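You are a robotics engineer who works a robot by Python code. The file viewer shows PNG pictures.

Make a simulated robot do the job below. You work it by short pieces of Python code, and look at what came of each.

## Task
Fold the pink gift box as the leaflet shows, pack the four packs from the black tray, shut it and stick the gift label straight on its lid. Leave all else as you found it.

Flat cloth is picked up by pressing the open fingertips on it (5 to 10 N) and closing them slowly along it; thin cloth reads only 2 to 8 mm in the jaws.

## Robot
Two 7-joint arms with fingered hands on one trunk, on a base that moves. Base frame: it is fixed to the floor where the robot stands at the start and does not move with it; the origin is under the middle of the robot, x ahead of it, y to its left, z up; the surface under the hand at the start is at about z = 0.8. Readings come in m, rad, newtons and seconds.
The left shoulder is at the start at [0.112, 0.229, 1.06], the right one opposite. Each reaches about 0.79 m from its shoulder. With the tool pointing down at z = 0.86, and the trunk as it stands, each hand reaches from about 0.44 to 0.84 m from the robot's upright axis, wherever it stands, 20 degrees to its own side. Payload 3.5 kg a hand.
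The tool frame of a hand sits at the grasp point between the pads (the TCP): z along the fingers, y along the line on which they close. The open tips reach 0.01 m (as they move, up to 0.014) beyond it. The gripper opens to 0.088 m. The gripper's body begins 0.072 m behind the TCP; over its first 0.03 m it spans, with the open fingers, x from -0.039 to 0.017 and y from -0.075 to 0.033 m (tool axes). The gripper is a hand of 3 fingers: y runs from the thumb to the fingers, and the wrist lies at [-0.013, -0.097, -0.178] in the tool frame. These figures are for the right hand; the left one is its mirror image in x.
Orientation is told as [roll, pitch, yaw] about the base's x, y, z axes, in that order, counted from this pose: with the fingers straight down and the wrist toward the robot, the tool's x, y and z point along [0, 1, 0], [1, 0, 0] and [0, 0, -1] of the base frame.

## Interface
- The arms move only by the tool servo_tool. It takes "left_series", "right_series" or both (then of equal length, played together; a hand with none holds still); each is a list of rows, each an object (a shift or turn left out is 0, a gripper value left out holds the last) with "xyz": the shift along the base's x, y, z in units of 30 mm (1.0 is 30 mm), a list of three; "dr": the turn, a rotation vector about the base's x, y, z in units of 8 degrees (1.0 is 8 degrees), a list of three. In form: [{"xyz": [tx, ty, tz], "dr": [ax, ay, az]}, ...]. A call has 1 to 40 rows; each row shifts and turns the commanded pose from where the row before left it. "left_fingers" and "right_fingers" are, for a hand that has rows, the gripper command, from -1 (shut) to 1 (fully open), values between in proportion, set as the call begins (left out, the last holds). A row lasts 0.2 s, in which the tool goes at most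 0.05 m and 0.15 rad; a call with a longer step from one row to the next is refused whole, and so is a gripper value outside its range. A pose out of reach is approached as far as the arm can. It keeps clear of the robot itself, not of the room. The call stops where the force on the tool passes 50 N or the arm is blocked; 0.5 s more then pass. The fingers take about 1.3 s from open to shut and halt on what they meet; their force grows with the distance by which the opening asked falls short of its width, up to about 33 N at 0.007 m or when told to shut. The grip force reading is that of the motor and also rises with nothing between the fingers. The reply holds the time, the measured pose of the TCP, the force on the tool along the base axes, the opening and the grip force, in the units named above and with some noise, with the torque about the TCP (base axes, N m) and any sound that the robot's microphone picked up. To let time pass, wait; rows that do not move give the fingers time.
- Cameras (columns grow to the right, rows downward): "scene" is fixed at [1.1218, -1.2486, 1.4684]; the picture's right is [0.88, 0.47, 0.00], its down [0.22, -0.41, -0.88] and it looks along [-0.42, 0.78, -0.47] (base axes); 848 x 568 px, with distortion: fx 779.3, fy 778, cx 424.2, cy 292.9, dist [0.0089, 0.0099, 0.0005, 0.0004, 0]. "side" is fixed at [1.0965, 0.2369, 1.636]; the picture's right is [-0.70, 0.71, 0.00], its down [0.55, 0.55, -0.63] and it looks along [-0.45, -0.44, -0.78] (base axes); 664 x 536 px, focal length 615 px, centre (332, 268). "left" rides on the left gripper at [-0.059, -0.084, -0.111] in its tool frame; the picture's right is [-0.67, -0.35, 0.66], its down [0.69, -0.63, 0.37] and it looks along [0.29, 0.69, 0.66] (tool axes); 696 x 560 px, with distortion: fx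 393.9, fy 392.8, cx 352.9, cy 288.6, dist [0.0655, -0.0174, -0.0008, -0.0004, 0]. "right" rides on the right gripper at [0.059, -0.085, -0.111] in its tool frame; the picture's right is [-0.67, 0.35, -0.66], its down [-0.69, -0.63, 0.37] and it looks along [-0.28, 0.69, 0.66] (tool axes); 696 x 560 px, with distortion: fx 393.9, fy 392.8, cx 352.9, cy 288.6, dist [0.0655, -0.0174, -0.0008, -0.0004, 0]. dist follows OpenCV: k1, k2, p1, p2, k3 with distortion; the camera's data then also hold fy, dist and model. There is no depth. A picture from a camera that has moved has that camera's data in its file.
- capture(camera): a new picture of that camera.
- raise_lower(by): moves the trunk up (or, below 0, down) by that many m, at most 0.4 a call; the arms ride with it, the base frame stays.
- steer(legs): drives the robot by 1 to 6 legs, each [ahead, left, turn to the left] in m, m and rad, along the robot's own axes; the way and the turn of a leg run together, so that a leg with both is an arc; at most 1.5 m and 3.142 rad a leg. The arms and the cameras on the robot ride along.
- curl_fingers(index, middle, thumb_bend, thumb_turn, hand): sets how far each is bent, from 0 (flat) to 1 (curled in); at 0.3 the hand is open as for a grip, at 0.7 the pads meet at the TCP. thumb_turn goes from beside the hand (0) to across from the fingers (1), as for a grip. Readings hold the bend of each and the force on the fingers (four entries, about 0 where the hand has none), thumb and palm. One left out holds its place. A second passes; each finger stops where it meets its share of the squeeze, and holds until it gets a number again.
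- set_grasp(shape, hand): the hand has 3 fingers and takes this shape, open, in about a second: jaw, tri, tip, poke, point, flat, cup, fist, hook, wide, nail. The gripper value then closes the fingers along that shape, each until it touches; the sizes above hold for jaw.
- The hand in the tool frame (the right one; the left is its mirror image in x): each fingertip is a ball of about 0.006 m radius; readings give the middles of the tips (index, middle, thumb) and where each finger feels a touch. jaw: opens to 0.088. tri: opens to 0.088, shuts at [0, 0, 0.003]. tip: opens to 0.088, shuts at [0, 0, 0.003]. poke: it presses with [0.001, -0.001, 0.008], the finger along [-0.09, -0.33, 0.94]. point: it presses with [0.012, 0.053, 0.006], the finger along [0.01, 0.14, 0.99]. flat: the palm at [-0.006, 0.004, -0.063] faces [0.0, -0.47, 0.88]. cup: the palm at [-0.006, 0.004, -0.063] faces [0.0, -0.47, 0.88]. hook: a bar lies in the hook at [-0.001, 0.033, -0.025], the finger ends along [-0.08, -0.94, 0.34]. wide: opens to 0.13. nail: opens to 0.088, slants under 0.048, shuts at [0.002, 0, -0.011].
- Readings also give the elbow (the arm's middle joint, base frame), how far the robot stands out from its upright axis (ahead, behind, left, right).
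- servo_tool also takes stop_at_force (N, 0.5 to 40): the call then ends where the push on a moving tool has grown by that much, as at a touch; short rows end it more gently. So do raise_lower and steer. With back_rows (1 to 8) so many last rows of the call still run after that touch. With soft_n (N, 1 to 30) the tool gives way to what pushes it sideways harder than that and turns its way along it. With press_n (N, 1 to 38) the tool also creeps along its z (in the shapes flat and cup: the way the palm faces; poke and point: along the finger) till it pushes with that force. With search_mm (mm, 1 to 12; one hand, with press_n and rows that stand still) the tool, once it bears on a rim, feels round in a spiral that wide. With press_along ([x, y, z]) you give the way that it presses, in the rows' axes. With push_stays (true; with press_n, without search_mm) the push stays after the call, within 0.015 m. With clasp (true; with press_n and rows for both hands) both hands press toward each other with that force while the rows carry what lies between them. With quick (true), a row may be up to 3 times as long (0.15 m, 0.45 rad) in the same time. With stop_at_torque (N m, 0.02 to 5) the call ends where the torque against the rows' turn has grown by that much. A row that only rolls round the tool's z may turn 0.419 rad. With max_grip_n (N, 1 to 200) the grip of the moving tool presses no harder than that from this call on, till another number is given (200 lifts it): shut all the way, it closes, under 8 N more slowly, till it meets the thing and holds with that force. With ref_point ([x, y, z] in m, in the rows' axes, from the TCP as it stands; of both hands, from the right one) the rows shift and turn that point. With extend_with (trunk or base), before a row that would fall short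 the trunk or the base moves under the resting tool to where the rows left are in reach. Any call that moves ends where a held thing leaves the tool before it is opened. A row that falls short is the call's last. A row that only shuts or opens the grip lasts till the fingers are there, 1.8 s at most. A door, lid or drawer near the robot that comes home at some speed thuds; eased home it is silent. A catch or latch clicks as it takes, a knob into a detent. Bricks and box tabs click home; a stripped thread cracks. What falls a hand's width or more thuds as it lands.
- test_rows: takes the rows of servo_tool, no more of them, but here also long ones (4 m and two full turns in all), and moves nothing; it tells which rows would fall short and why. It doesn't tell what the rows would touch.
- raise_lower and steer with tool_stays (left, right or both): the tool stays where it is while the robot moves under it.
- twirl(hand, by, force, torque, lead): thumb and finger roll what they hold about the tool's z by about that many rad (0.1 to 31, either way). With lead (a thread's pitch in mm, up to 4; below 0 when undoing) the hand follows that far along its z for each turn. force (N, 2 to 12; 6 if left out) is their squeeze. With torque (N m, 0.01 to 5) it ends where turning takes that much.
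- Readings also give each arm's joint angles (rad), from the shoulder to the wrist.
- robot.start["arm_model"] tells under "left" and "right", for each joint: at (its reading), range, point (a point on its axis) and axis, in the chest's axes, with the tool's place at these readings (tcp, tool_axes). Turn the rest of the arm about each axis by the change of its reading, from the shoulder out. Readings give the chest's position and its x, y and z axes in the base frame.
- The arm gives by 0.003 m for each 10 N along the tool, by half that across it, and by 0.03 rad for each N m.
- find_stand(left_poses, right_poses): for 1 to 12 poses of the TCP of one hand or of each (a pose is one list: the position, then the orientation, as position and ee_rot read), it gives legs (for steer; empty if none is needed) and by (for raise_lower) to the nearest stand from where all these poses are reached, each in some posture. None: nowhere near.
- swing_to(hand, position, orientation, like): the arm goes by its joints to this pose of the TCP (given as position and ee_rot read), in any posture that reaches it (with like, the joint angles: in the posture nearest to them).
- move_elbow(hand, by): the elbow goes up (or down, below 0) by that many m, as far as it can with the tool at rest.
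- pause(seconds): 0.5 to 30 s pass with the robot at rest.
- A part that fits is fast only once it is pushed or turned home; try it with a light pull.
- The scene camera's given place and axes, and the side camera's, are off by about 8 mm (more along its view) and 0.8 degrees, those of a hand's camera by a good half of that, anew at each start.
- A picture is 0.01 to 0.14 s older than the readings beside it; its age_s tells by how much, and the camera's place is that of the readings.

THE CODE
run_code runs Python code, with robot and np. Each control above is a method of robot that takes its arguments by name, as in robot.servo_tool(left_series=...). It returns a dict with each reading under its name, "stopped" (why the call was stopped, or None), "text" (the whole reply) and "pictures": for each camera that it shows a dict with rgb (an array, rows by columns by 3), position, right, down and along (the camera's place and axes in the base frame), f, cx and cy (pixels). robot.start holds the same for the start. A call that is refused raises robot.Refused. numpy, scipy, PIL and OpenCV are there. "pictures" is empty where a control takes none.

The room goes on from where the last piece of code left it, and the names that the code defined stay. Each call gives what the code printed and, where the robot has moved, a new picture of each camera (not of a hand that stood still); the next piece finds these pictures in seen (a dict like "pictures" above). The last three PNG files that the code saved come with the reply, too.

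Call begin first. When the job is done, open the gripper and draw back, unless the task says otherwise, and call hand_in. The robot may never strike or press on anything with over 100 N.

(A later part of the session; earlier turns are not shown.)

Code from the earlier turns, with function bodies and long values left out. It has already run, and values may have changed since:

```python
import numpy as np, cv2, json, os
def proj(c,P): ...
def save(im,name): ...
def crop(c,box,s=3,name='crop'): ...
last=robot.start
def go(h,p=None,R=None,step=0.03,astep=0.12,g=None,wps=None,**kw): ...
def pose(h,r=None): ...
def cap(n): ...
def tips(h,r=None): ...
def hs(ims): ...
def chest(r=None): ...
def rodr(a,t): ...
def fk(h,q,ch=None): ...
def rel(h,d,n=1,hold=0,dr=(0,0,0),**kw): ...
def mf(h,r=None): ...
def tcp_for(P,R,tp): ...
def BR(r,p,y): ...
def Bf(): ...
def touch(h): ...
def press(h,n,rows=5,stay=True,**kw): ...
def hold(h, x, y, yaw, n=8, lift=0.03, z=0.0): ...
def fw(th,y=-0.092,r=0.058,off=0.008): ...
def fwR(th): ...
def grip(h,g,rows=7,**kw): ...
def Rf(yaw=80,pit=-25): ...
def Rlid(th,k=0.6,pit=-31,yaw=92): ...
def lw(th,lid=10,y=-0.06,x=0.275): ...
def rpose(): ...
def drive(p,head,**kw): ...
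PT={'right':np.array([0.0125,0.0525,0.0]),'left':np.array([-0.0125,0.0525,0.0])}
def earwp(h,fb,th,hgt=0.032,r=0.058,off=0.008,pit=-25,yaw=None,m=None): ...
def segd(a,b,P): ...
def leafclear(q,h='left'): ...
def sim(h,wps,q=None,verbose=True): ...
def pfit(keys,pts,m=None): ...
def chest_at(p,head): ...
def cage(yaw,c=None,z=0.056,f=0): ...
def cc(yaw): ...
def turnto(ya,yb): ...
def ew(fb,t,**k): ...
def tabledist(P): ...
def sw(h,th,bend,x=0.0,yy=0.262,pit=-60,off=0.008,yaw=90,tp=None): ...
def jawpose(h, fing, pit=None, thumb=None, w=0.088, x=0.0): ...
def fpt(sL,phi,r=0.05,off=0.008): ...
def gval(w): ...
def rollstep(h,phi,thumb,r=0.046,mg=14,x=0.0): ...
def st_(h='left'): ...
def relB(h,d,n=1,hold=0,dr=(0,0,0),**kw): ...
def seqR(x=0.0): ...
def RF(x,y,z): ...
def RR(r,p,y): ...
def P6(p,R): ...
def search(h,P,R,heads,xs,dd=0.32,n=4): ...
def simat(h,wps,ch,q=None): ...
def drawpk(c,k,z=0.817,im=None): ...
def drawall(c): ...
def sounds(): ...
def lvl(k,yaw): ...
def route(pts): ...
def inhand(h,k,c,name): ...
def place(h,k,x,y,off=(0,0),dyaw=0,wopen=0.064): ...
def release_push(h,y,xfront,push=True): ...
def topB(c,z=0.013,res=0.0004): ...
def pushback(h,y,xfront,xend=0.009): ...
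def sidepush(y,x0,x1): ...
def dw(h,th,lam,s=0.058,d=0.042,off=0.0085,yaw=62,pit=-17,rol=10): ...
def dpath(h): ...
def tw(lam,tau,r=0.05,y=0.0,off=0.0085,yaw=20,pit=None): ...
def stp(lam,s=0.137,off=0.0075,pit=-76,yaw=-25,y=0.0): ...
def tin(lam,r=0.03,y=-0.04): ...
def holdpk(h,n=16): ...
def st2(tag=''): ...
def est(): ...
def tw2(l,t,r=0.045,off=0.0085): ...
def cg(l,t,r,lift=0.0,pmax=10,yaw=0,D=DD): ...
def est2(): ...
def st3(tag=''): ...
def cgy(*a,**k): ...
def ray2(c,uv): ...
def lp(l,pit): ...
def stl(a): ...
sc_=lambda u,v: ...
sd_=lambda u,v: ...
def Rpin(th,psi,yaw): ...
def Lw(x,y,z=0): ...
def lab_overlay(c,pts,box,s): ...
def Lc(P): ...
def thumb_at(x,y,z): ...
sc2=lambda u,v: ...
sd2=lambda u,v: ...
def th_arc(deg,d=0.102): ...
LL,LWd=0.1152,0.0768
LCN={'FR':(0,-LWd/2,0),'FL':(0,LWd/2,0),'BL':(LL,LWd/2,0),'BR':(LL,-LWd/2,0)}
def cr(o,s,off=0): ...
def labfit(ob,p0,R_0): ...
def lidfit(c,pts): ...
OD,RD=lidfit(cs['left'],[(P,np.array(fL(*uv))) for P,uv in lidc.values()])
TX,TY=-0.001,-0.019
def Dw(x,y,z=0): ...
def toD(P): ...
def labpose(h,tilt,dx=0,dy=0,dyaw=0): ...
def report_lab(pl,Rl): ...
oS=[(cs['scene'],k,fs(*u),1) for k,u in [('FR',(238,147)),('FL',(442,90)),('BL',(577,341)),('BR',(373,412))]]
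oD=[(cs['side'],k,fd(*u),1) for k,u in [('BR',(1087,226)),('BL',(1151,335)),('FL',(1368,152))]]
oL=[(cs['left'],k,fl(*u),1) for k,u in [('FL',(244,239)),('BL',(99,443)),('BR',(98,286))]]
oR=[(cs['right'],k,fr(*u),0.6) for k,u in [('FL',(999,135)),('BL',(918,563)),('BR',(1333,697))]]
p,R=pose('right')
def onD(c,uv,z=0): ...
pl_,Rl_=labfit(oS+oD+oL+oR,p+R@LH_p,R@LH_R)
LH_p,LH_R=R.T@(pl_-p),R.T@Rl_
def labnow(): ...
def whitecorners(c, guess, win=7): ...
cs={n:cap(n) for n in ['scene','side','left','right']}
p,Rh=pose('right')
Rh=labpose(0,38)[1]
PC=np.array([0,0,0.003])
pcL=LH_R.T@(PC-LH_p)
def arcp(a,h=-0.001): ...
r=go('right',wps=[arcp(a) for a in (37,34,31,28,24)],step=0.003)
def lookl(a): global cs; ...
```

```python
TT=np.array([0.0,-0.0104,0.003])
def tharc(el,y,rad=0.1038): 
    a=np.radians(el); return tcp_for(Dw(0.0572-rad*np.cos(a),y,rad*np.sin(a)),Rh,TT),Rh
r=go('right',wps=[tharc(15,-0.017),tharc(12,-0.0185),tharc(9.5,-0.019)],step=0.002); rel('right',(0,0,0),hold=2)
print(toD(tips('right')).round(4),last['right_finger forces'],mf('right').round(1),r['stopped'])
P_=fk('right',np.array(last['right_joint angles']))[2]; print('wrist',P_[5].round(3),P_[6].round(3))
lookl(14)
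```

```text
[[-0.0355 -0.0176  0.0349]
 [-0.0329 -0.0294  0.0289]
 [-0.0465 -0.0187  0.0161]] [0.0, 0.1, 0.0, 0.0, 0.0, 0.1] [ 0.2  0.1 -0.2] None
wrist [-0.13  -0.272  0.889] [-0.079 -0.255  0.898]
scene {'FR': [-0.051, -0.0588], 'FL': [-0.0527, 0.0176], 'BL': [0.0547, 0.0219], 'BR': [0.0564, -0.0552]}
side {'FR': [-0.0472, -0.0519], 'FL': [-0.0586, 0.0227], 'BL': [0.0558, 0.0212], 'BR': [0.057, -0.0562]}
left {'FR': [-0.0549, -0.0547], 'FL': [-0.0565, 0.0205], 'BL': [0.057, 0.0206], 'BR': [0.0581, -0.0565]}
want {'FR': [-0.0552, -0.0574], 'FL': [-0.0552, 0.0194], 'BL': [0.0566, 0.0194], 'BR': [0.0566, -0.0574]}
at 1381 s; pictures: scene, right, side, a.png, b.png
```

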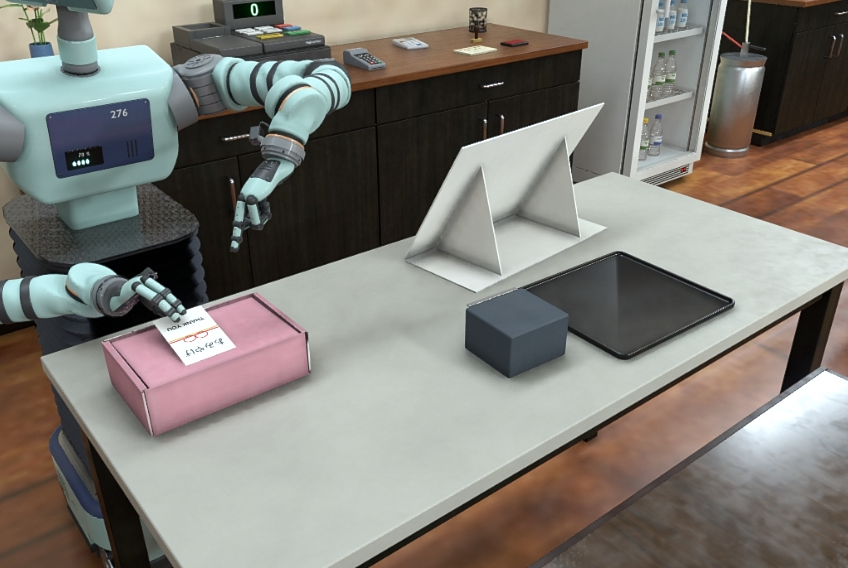

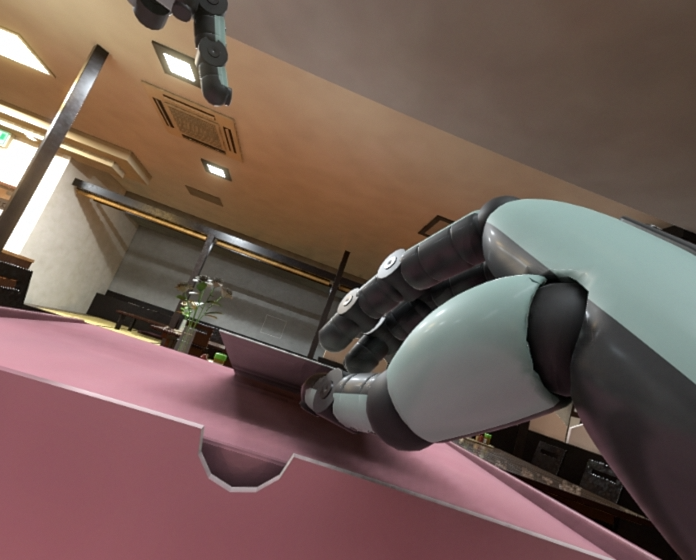

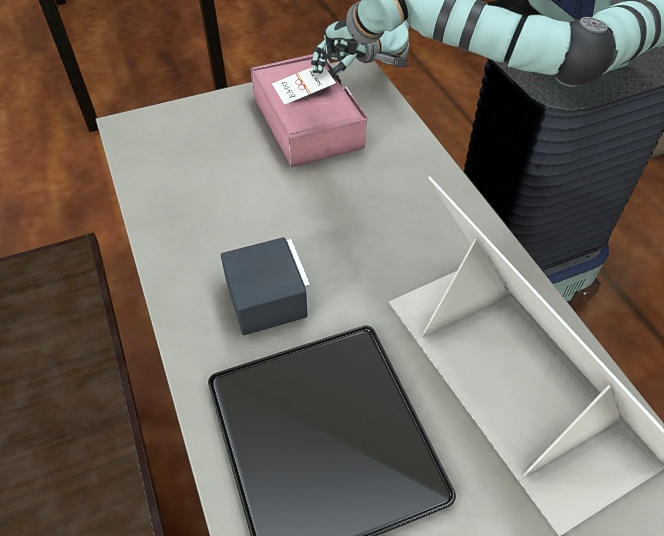

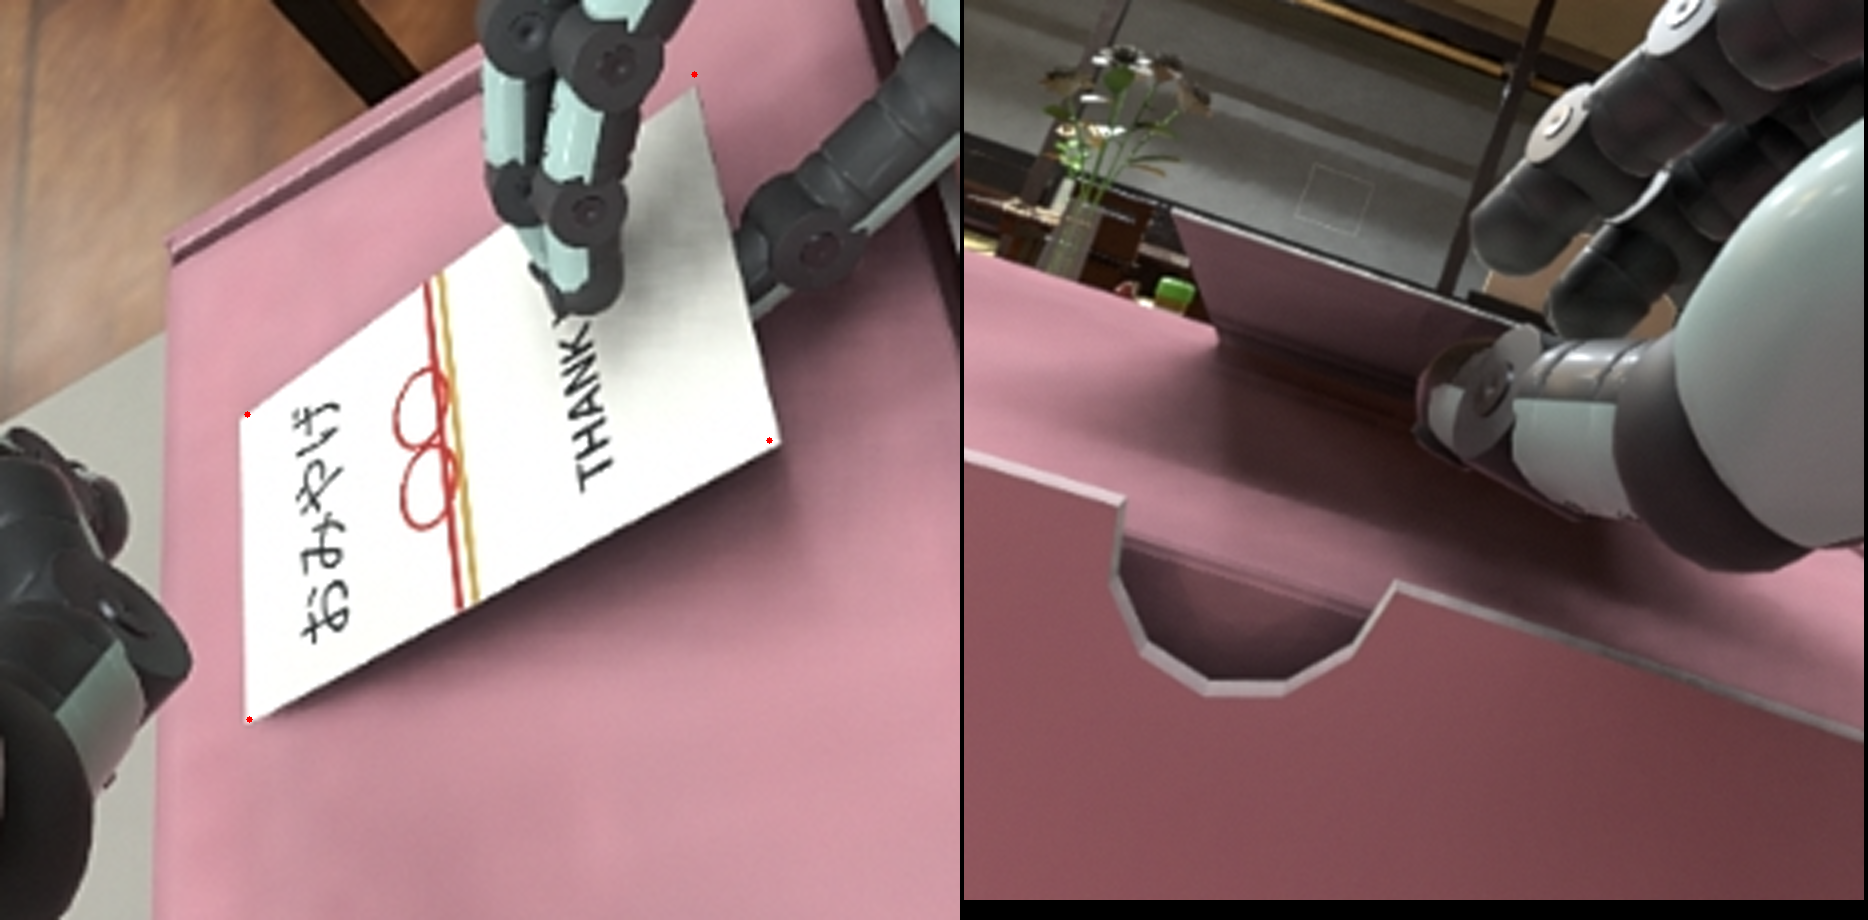

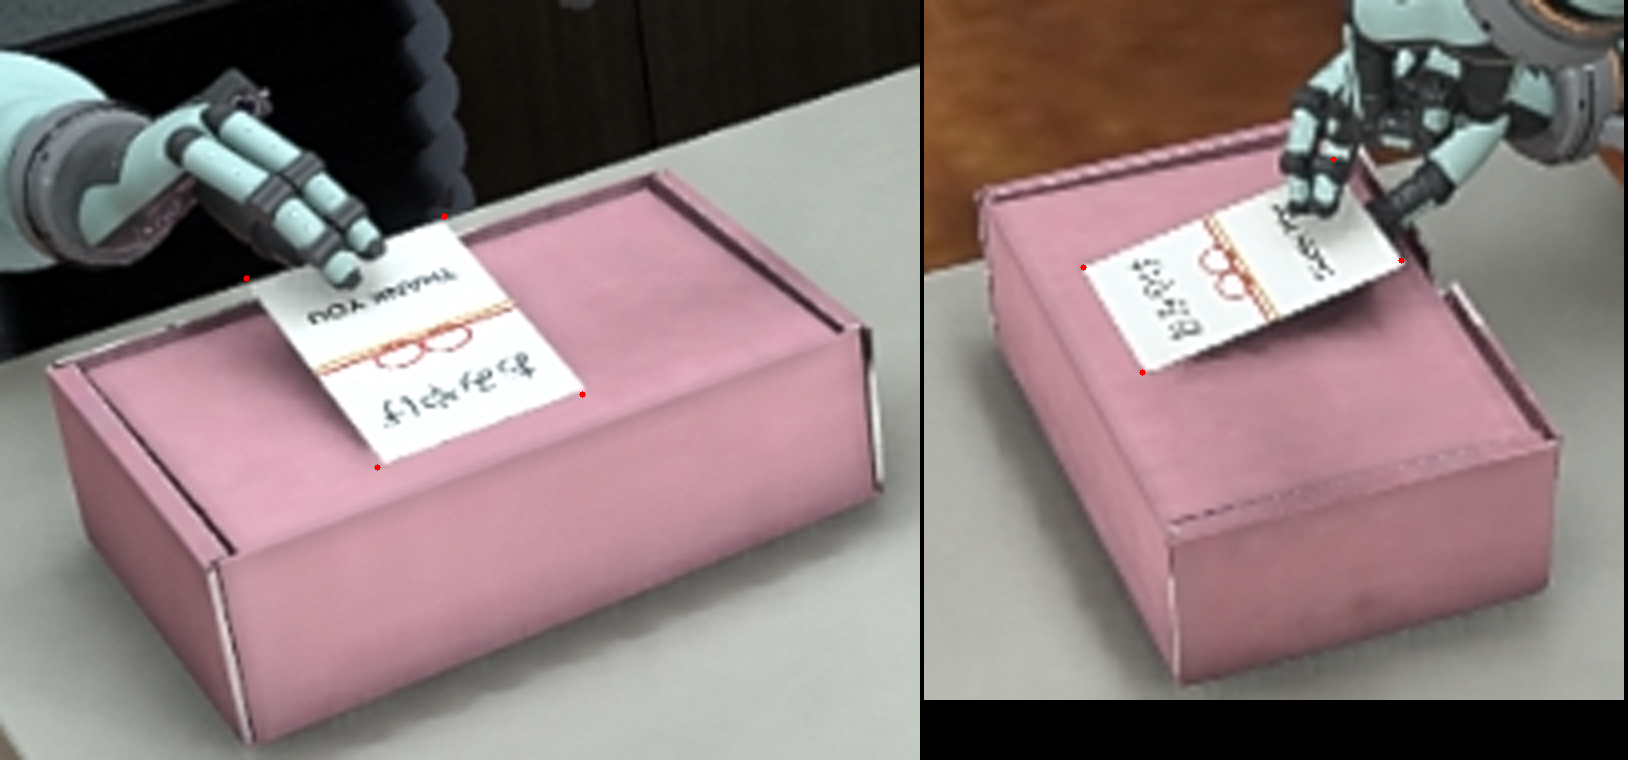

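```python
r=go('right',*tharc(9.3,-0.0178),step=0.001); rel('right',(0,0,0),hold=2); print(toD(tips('right'))[2].round(4))
lookl(14)
Rq=BR(0,-2,-52)
def lf(x,y,z): return tcp_for(Dw(x,y,z),Rq,PT['left']),Rq
simat('left',[lf(0.045,0.0,0.06),lf(0.046,-0.018,0.02),lf(0.046,-0.018,0.009)],chest())
```

```text
[-0.0464 -0.0185  0.0164]
scene {'FR': [-0.051, -0.0574], 'FL': [-0.0524, 0.019], 'BL': [0.0558, 0.0221], 'BR': [0.0563, -0.0553]}
side {'FR': [-0.0465, -0.051], 'FL': [-0.0577, 0.0231], 'BL': [0.0567, 0.0211], 'BR': [0.0569, -0.0562]}
left {'FR': [-0.0547, -0.0543], 'FL': [-0.0555, 0.0217], 'BL': [0.0576, 0.0206], 'BR': [0.0586, -0.0557]}
want {'FR': [-0.0552, -0.0574], 'FL': [-0.0552, 0.0194], 'BL': [0.0566, 0.0194], 'BR': [0.0566, -0.0574]}
[ 1.76  0.51 -1.31  0.9   2.02 -1.05  0.08] e0.000 d0.553 elb [-0.19  0.12  1.11] wr [ 0.05 -0.03  1.11] leaf 0.199 zmin 1.11
[ 1.72  0.42 -1.32  0.82  1.98 -0.98  0.03] e0.000 d0.562 elb [-0.19  0.1   1.09] wr [ 0.05 -0.05  1.07] leaf 0.231 zmin 1.09
[ 1.7   0.41 -1.32  0.8   1.97 -0.96  0.01] e0.000 d0.563 elb [-0.19  0.1   1.08] wr [ 0.06 -0.05  1.06] leaf 0.236 zmin 1.08
at 1382 s; pictures: scene, side, a.png, b.png
```

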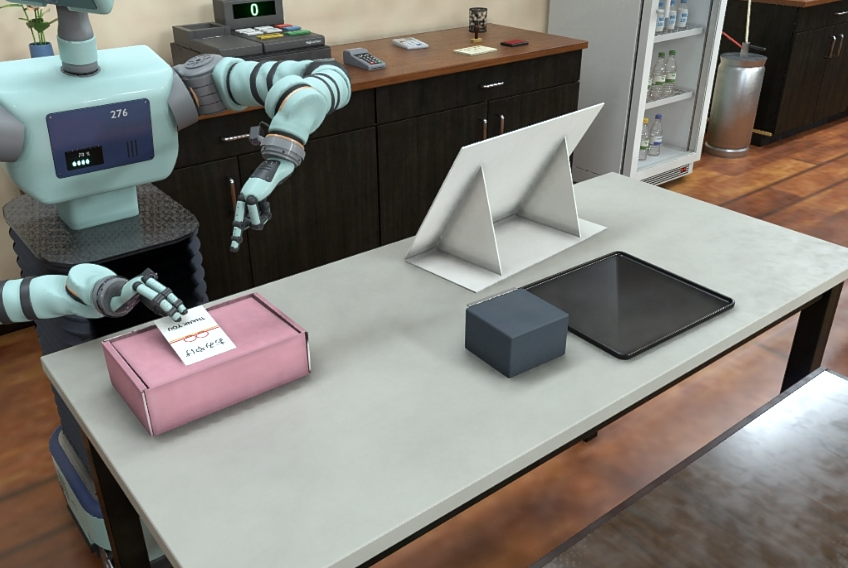

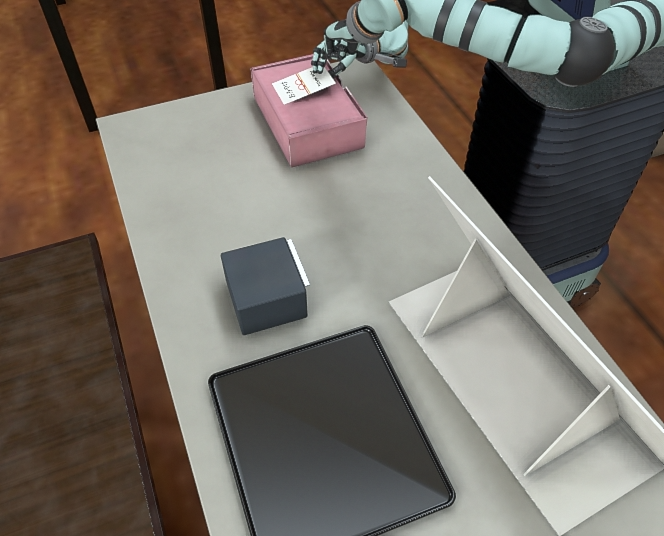

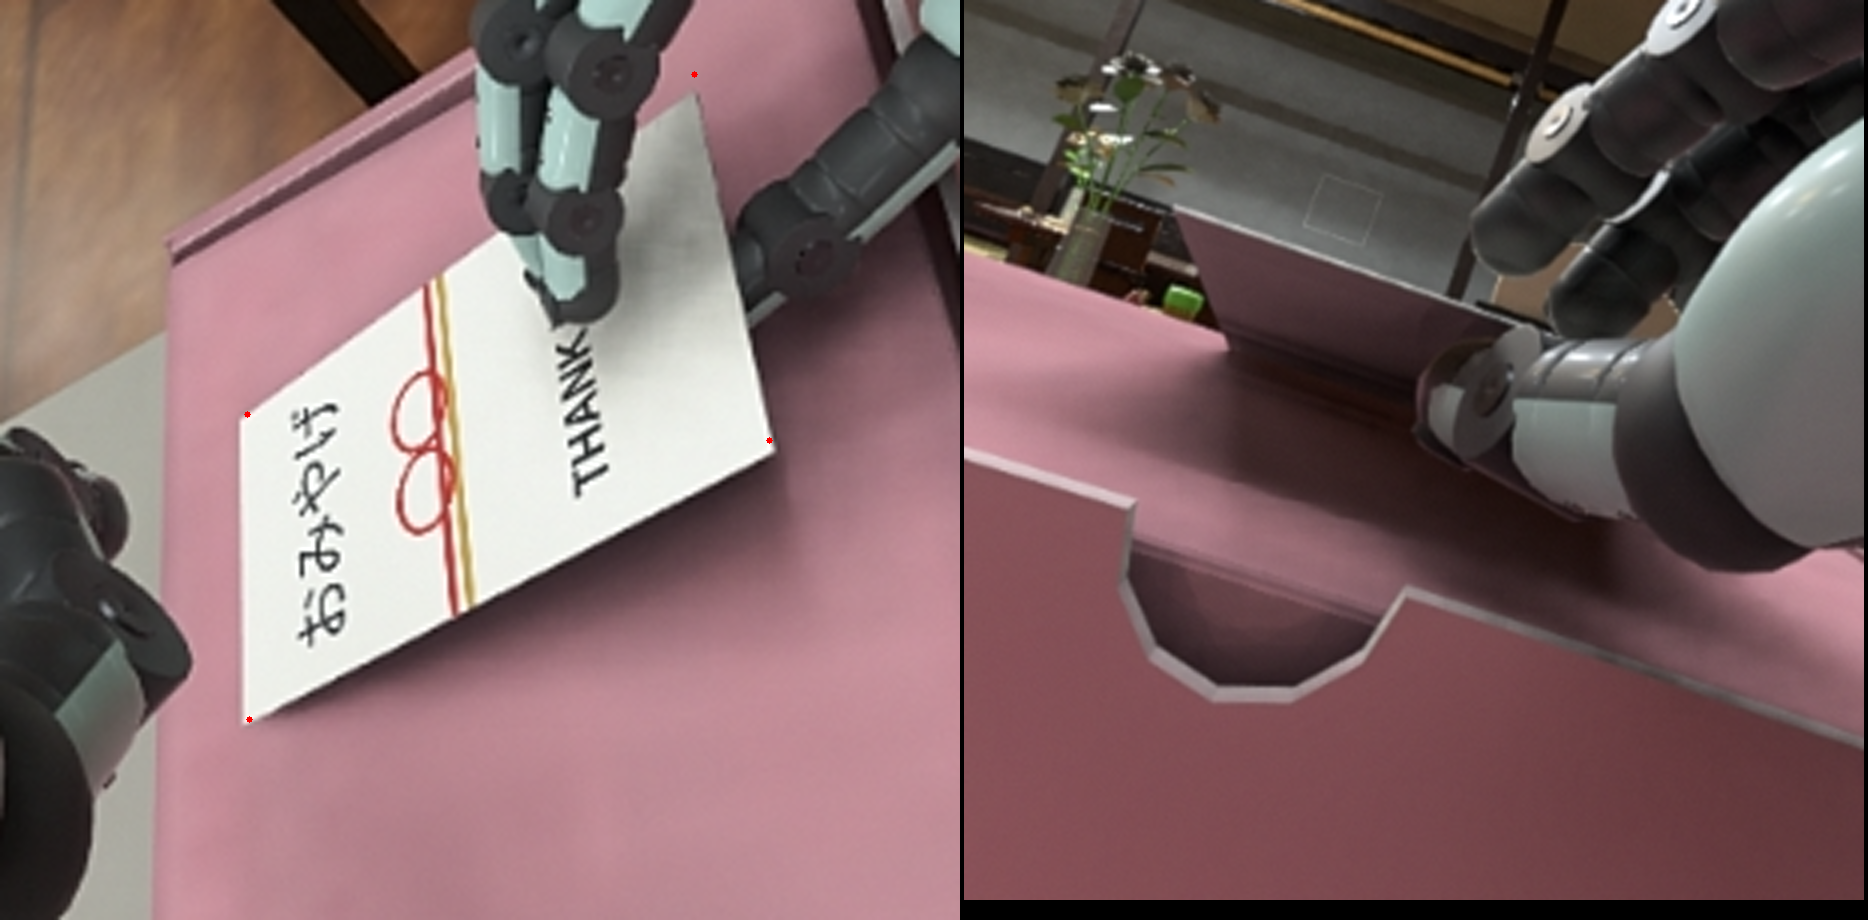

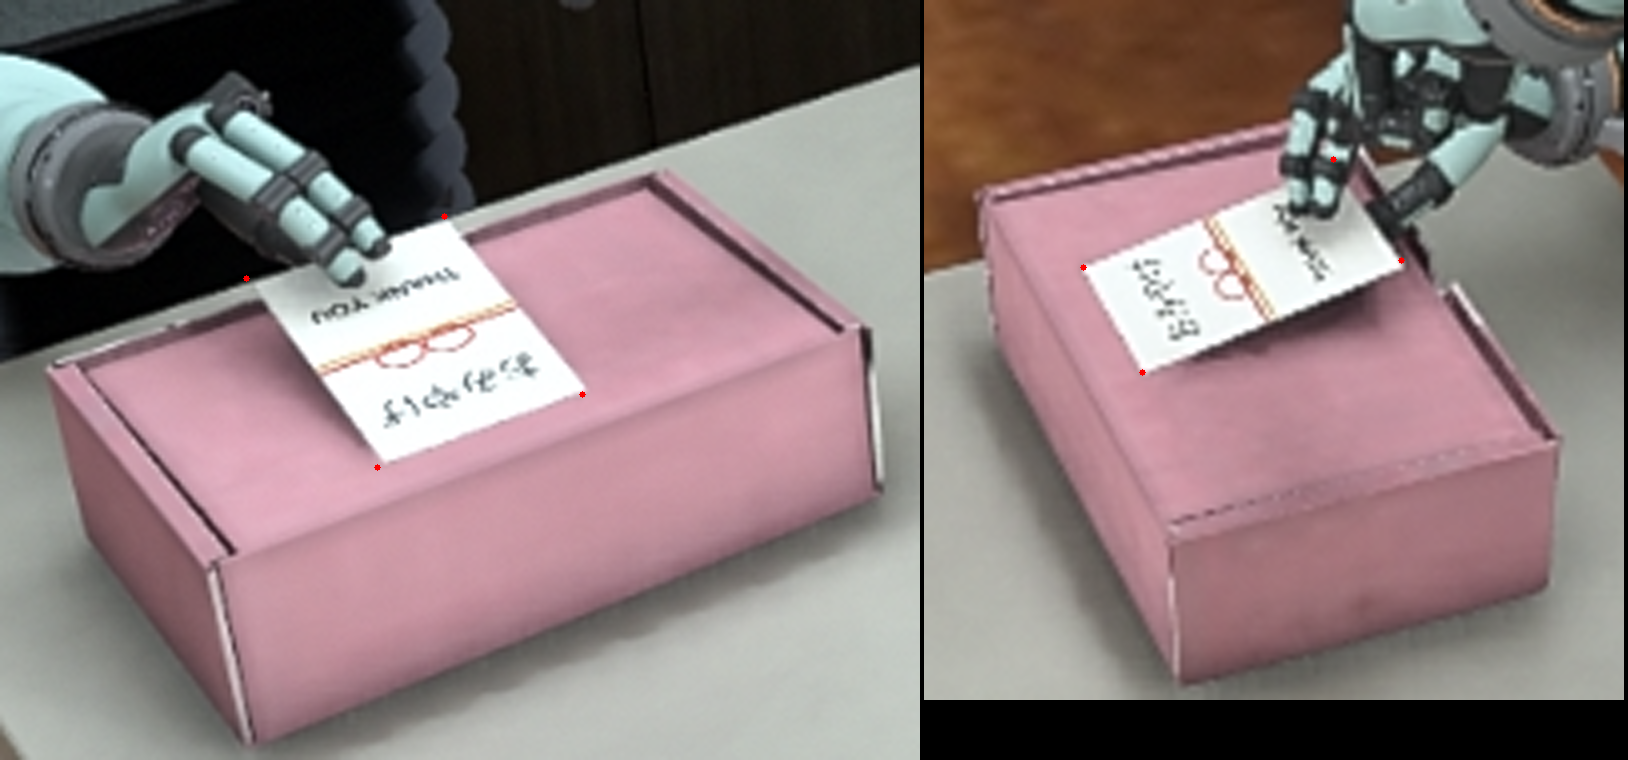

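```python
Rq=BR(0,-8,-48)
go('left',wps=[lf(0.04,0.01,0.07),lf(0.047,-0.018,0.025)],step=0.015)
go('left',*lf(0.047,-0.018,0.015),step=0.003); rel('left',(0,0,0),hold=1)
print(toD(tips('left'))[0].round(4),last['left_finger forces'],toD(tips('right'))[2].round(4))
for i in range(8):
    rel('left',(0,0,-0.0015),n=1,hold=1); print(toD(tips('left'))[0].round(4),last['left_finger forces'][0],last['right_finger forces'][4],sounds())
    if last['left_finger forces'][0]>1.3: break
lookl(14)
```

```text
[ 0.0464 -0.0171  0.0134] [0.0, 0.1, 0.0, 0.0, 0.1, 0.0] [-0.0445 -0.0179  0.0164]
[ 0.0477 -0.0143  0.0117] 0.0 0.1 []
[ 0.0487 -0.0157  0.0102] 0.0 0.0 []
[ 0.0472 -0.0147  0.0077] 0.3 0.0 []
[ 0.0495 -0.0168  0.0083] 0.1 0.1 []
[ 0.0485 -0.0195  0.0077] 0.2 0.0 []
[ 0.0473 -0.0186  0.0062] 1.3 0.1 []
[ 0.0497 -0.0185  0.0064] 2.0 0.1 []
scene {'FR': [-0.0513, -0.0584], 'FL': [-0.0538, 0.0177], 'BL': [0.0546, 0.0221], 'BR': [0.0564, -0.0552]}
side {'BL': [0.0555, 0.0211], 'BR': [0.057, -0.0587]}
left {'FR': [-0.0563, -0.054], 'FL': [-0.0562, 0.0207], 'BL': [0.0571, 0.022], 'BR': [0.0579, -0.0555]}
want {'FR': [-0.0552, -0.0574], 'FL': [-0.0552, 0.0194], 'BL': [0.0566, 0.0194], 'BR': [0.0566, -0.0574]}
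at 1391 s; pictures: scene, left, side, a.png, b.png
```

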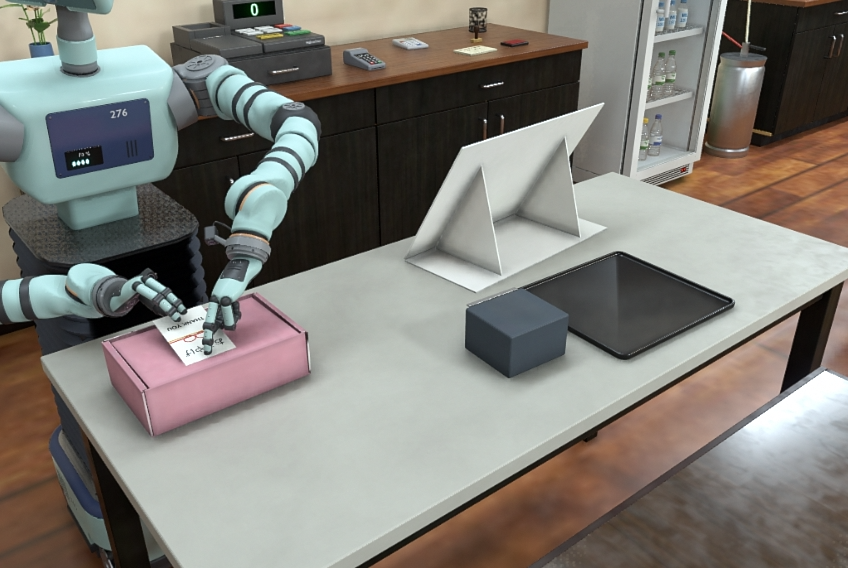

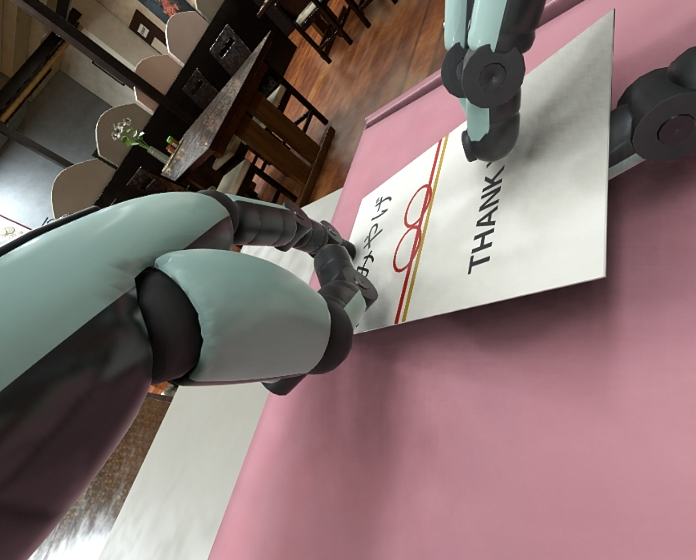

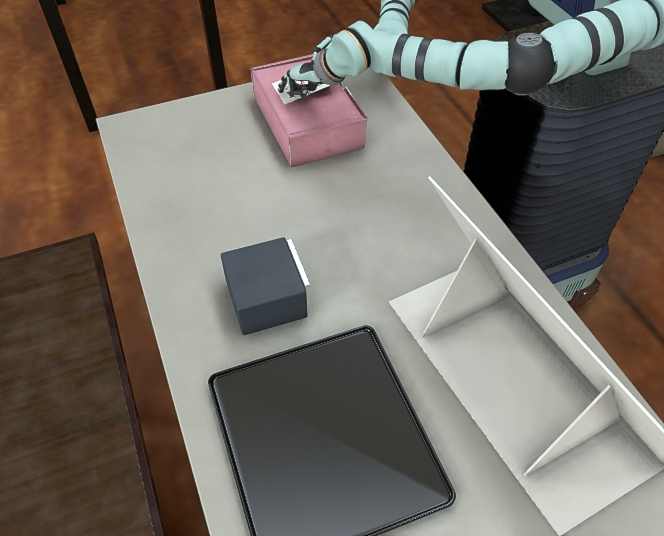

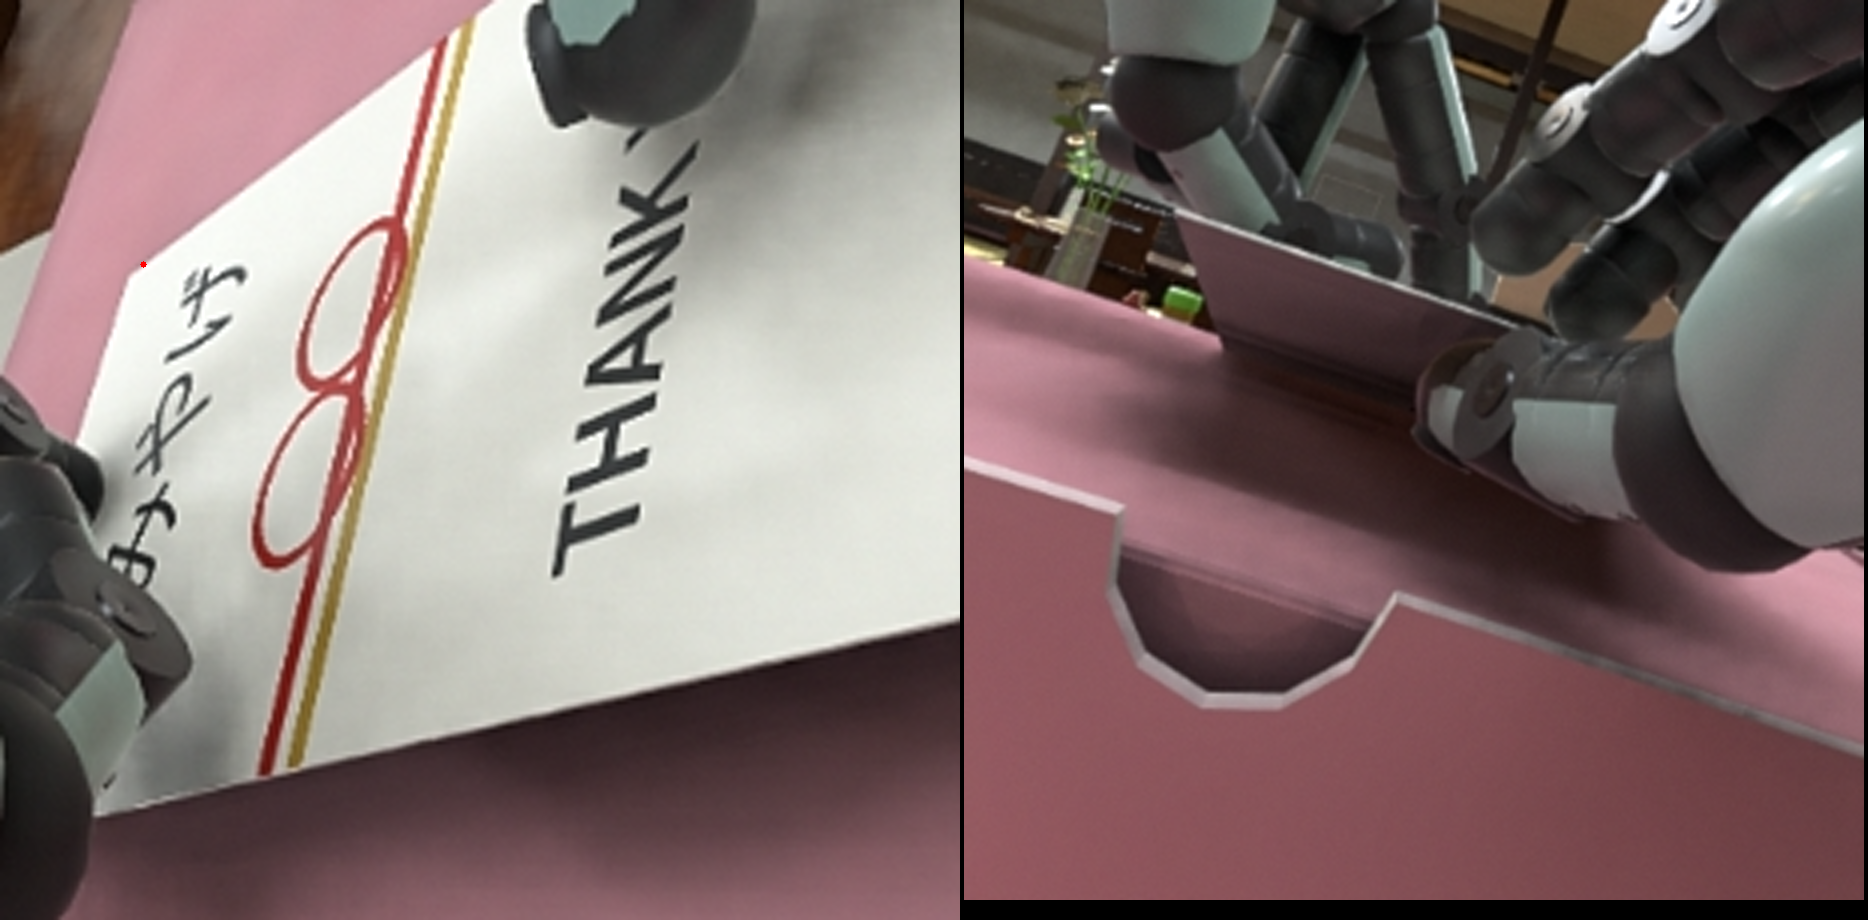

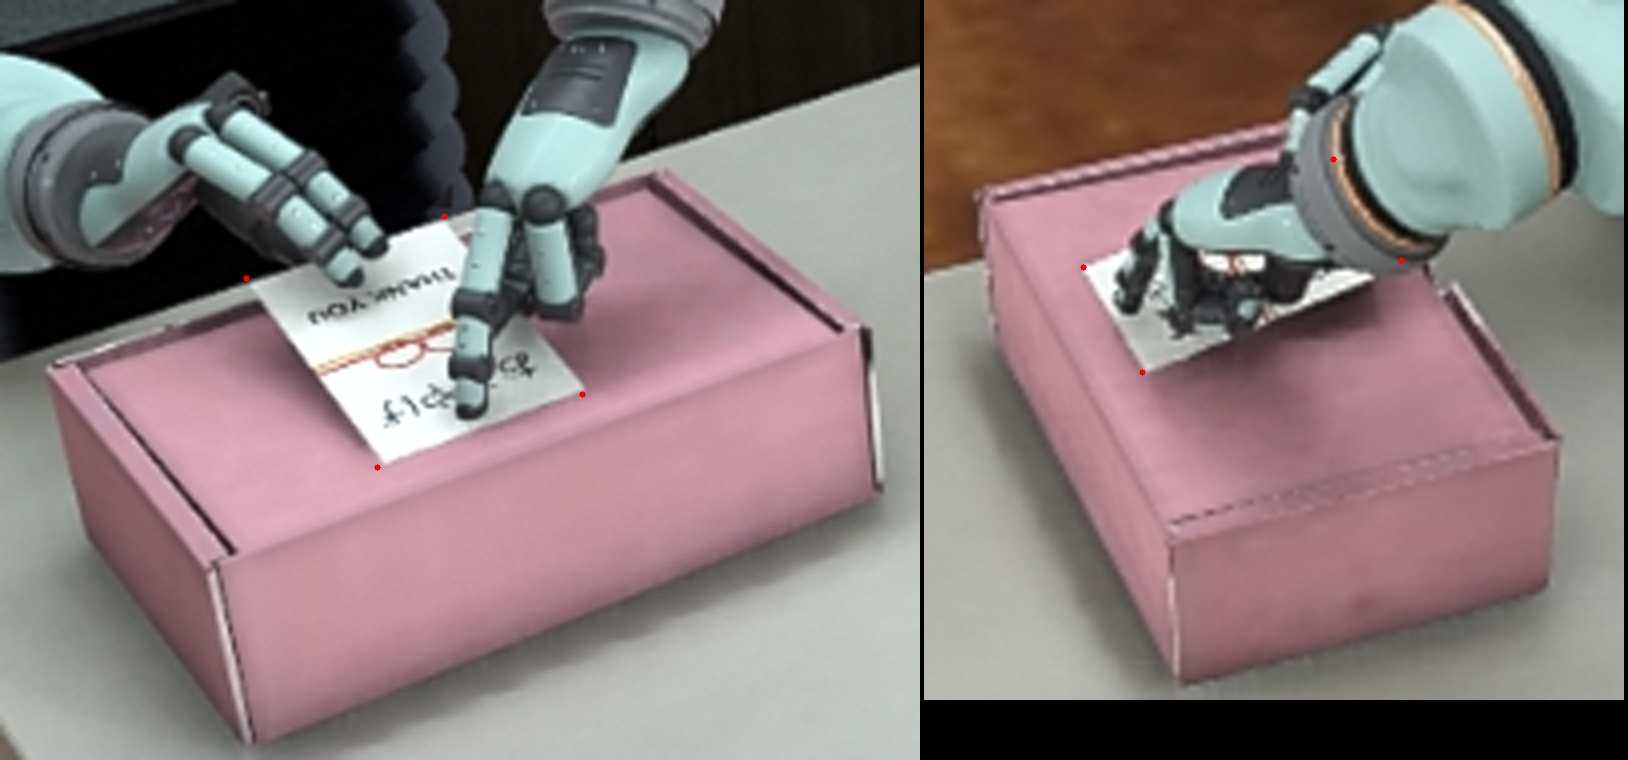

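```python
def thD(x,y,z): return tcp_for(Dw(x,y,z),Rh,TT),Rh
r=go('right',wps=[thD(-0.048,-0.0178,0.0145),thD(-0.058,-0.0178,0.0135),thD(-0.070,-0.0178,0.0145)],step=0.003); rel('right',(0,0,0),hold=2)
print(toD(tips('right')).round(4),last['right_finger forces'],last['left_finger forces'],r['stopped'],sounds())
lookl(0)
```

```text
[[-0.0586 -0.016   0.0324]
 [-0.0559 -0.0278  0.0264]
 [-0.0695 -0.0173  0.0136]] [0.1, 0.0, 0.0, 0.1, 0.0, 0.0] [1.5, 0.0, 0.1, 0.1, 0.1, 0.1] None []
scene {'FR': [-0.0603, -0.0569], 'FL': [-0.0622, 0.0116], 'BL': [0.0543, 0.0239], 'BR': [0.0557, -0.0543]}
side {'FR': [-0.0426, -0.0631], 'FL': [-0.0636, 0.0172], 'BL': [0.055, 0.0201], 'BR': [0.0569, -0.0552]}
left {'FR': [-0.0564, -0.0597], 'FL': [-0.0588, 0.0181], 'BL': [0.0565, 0.0213], 'BR': [0.0597, -0.0556]}
want {'FR': [-0.0586, -0.0574], 'FL': [-0.0586, 0.0194], 'BL': [0.0566, 0.0194], 'BR': [0.0566, -0.0574]}
at 1395 s; pictures: scene, right, side, a.png, b.png
```

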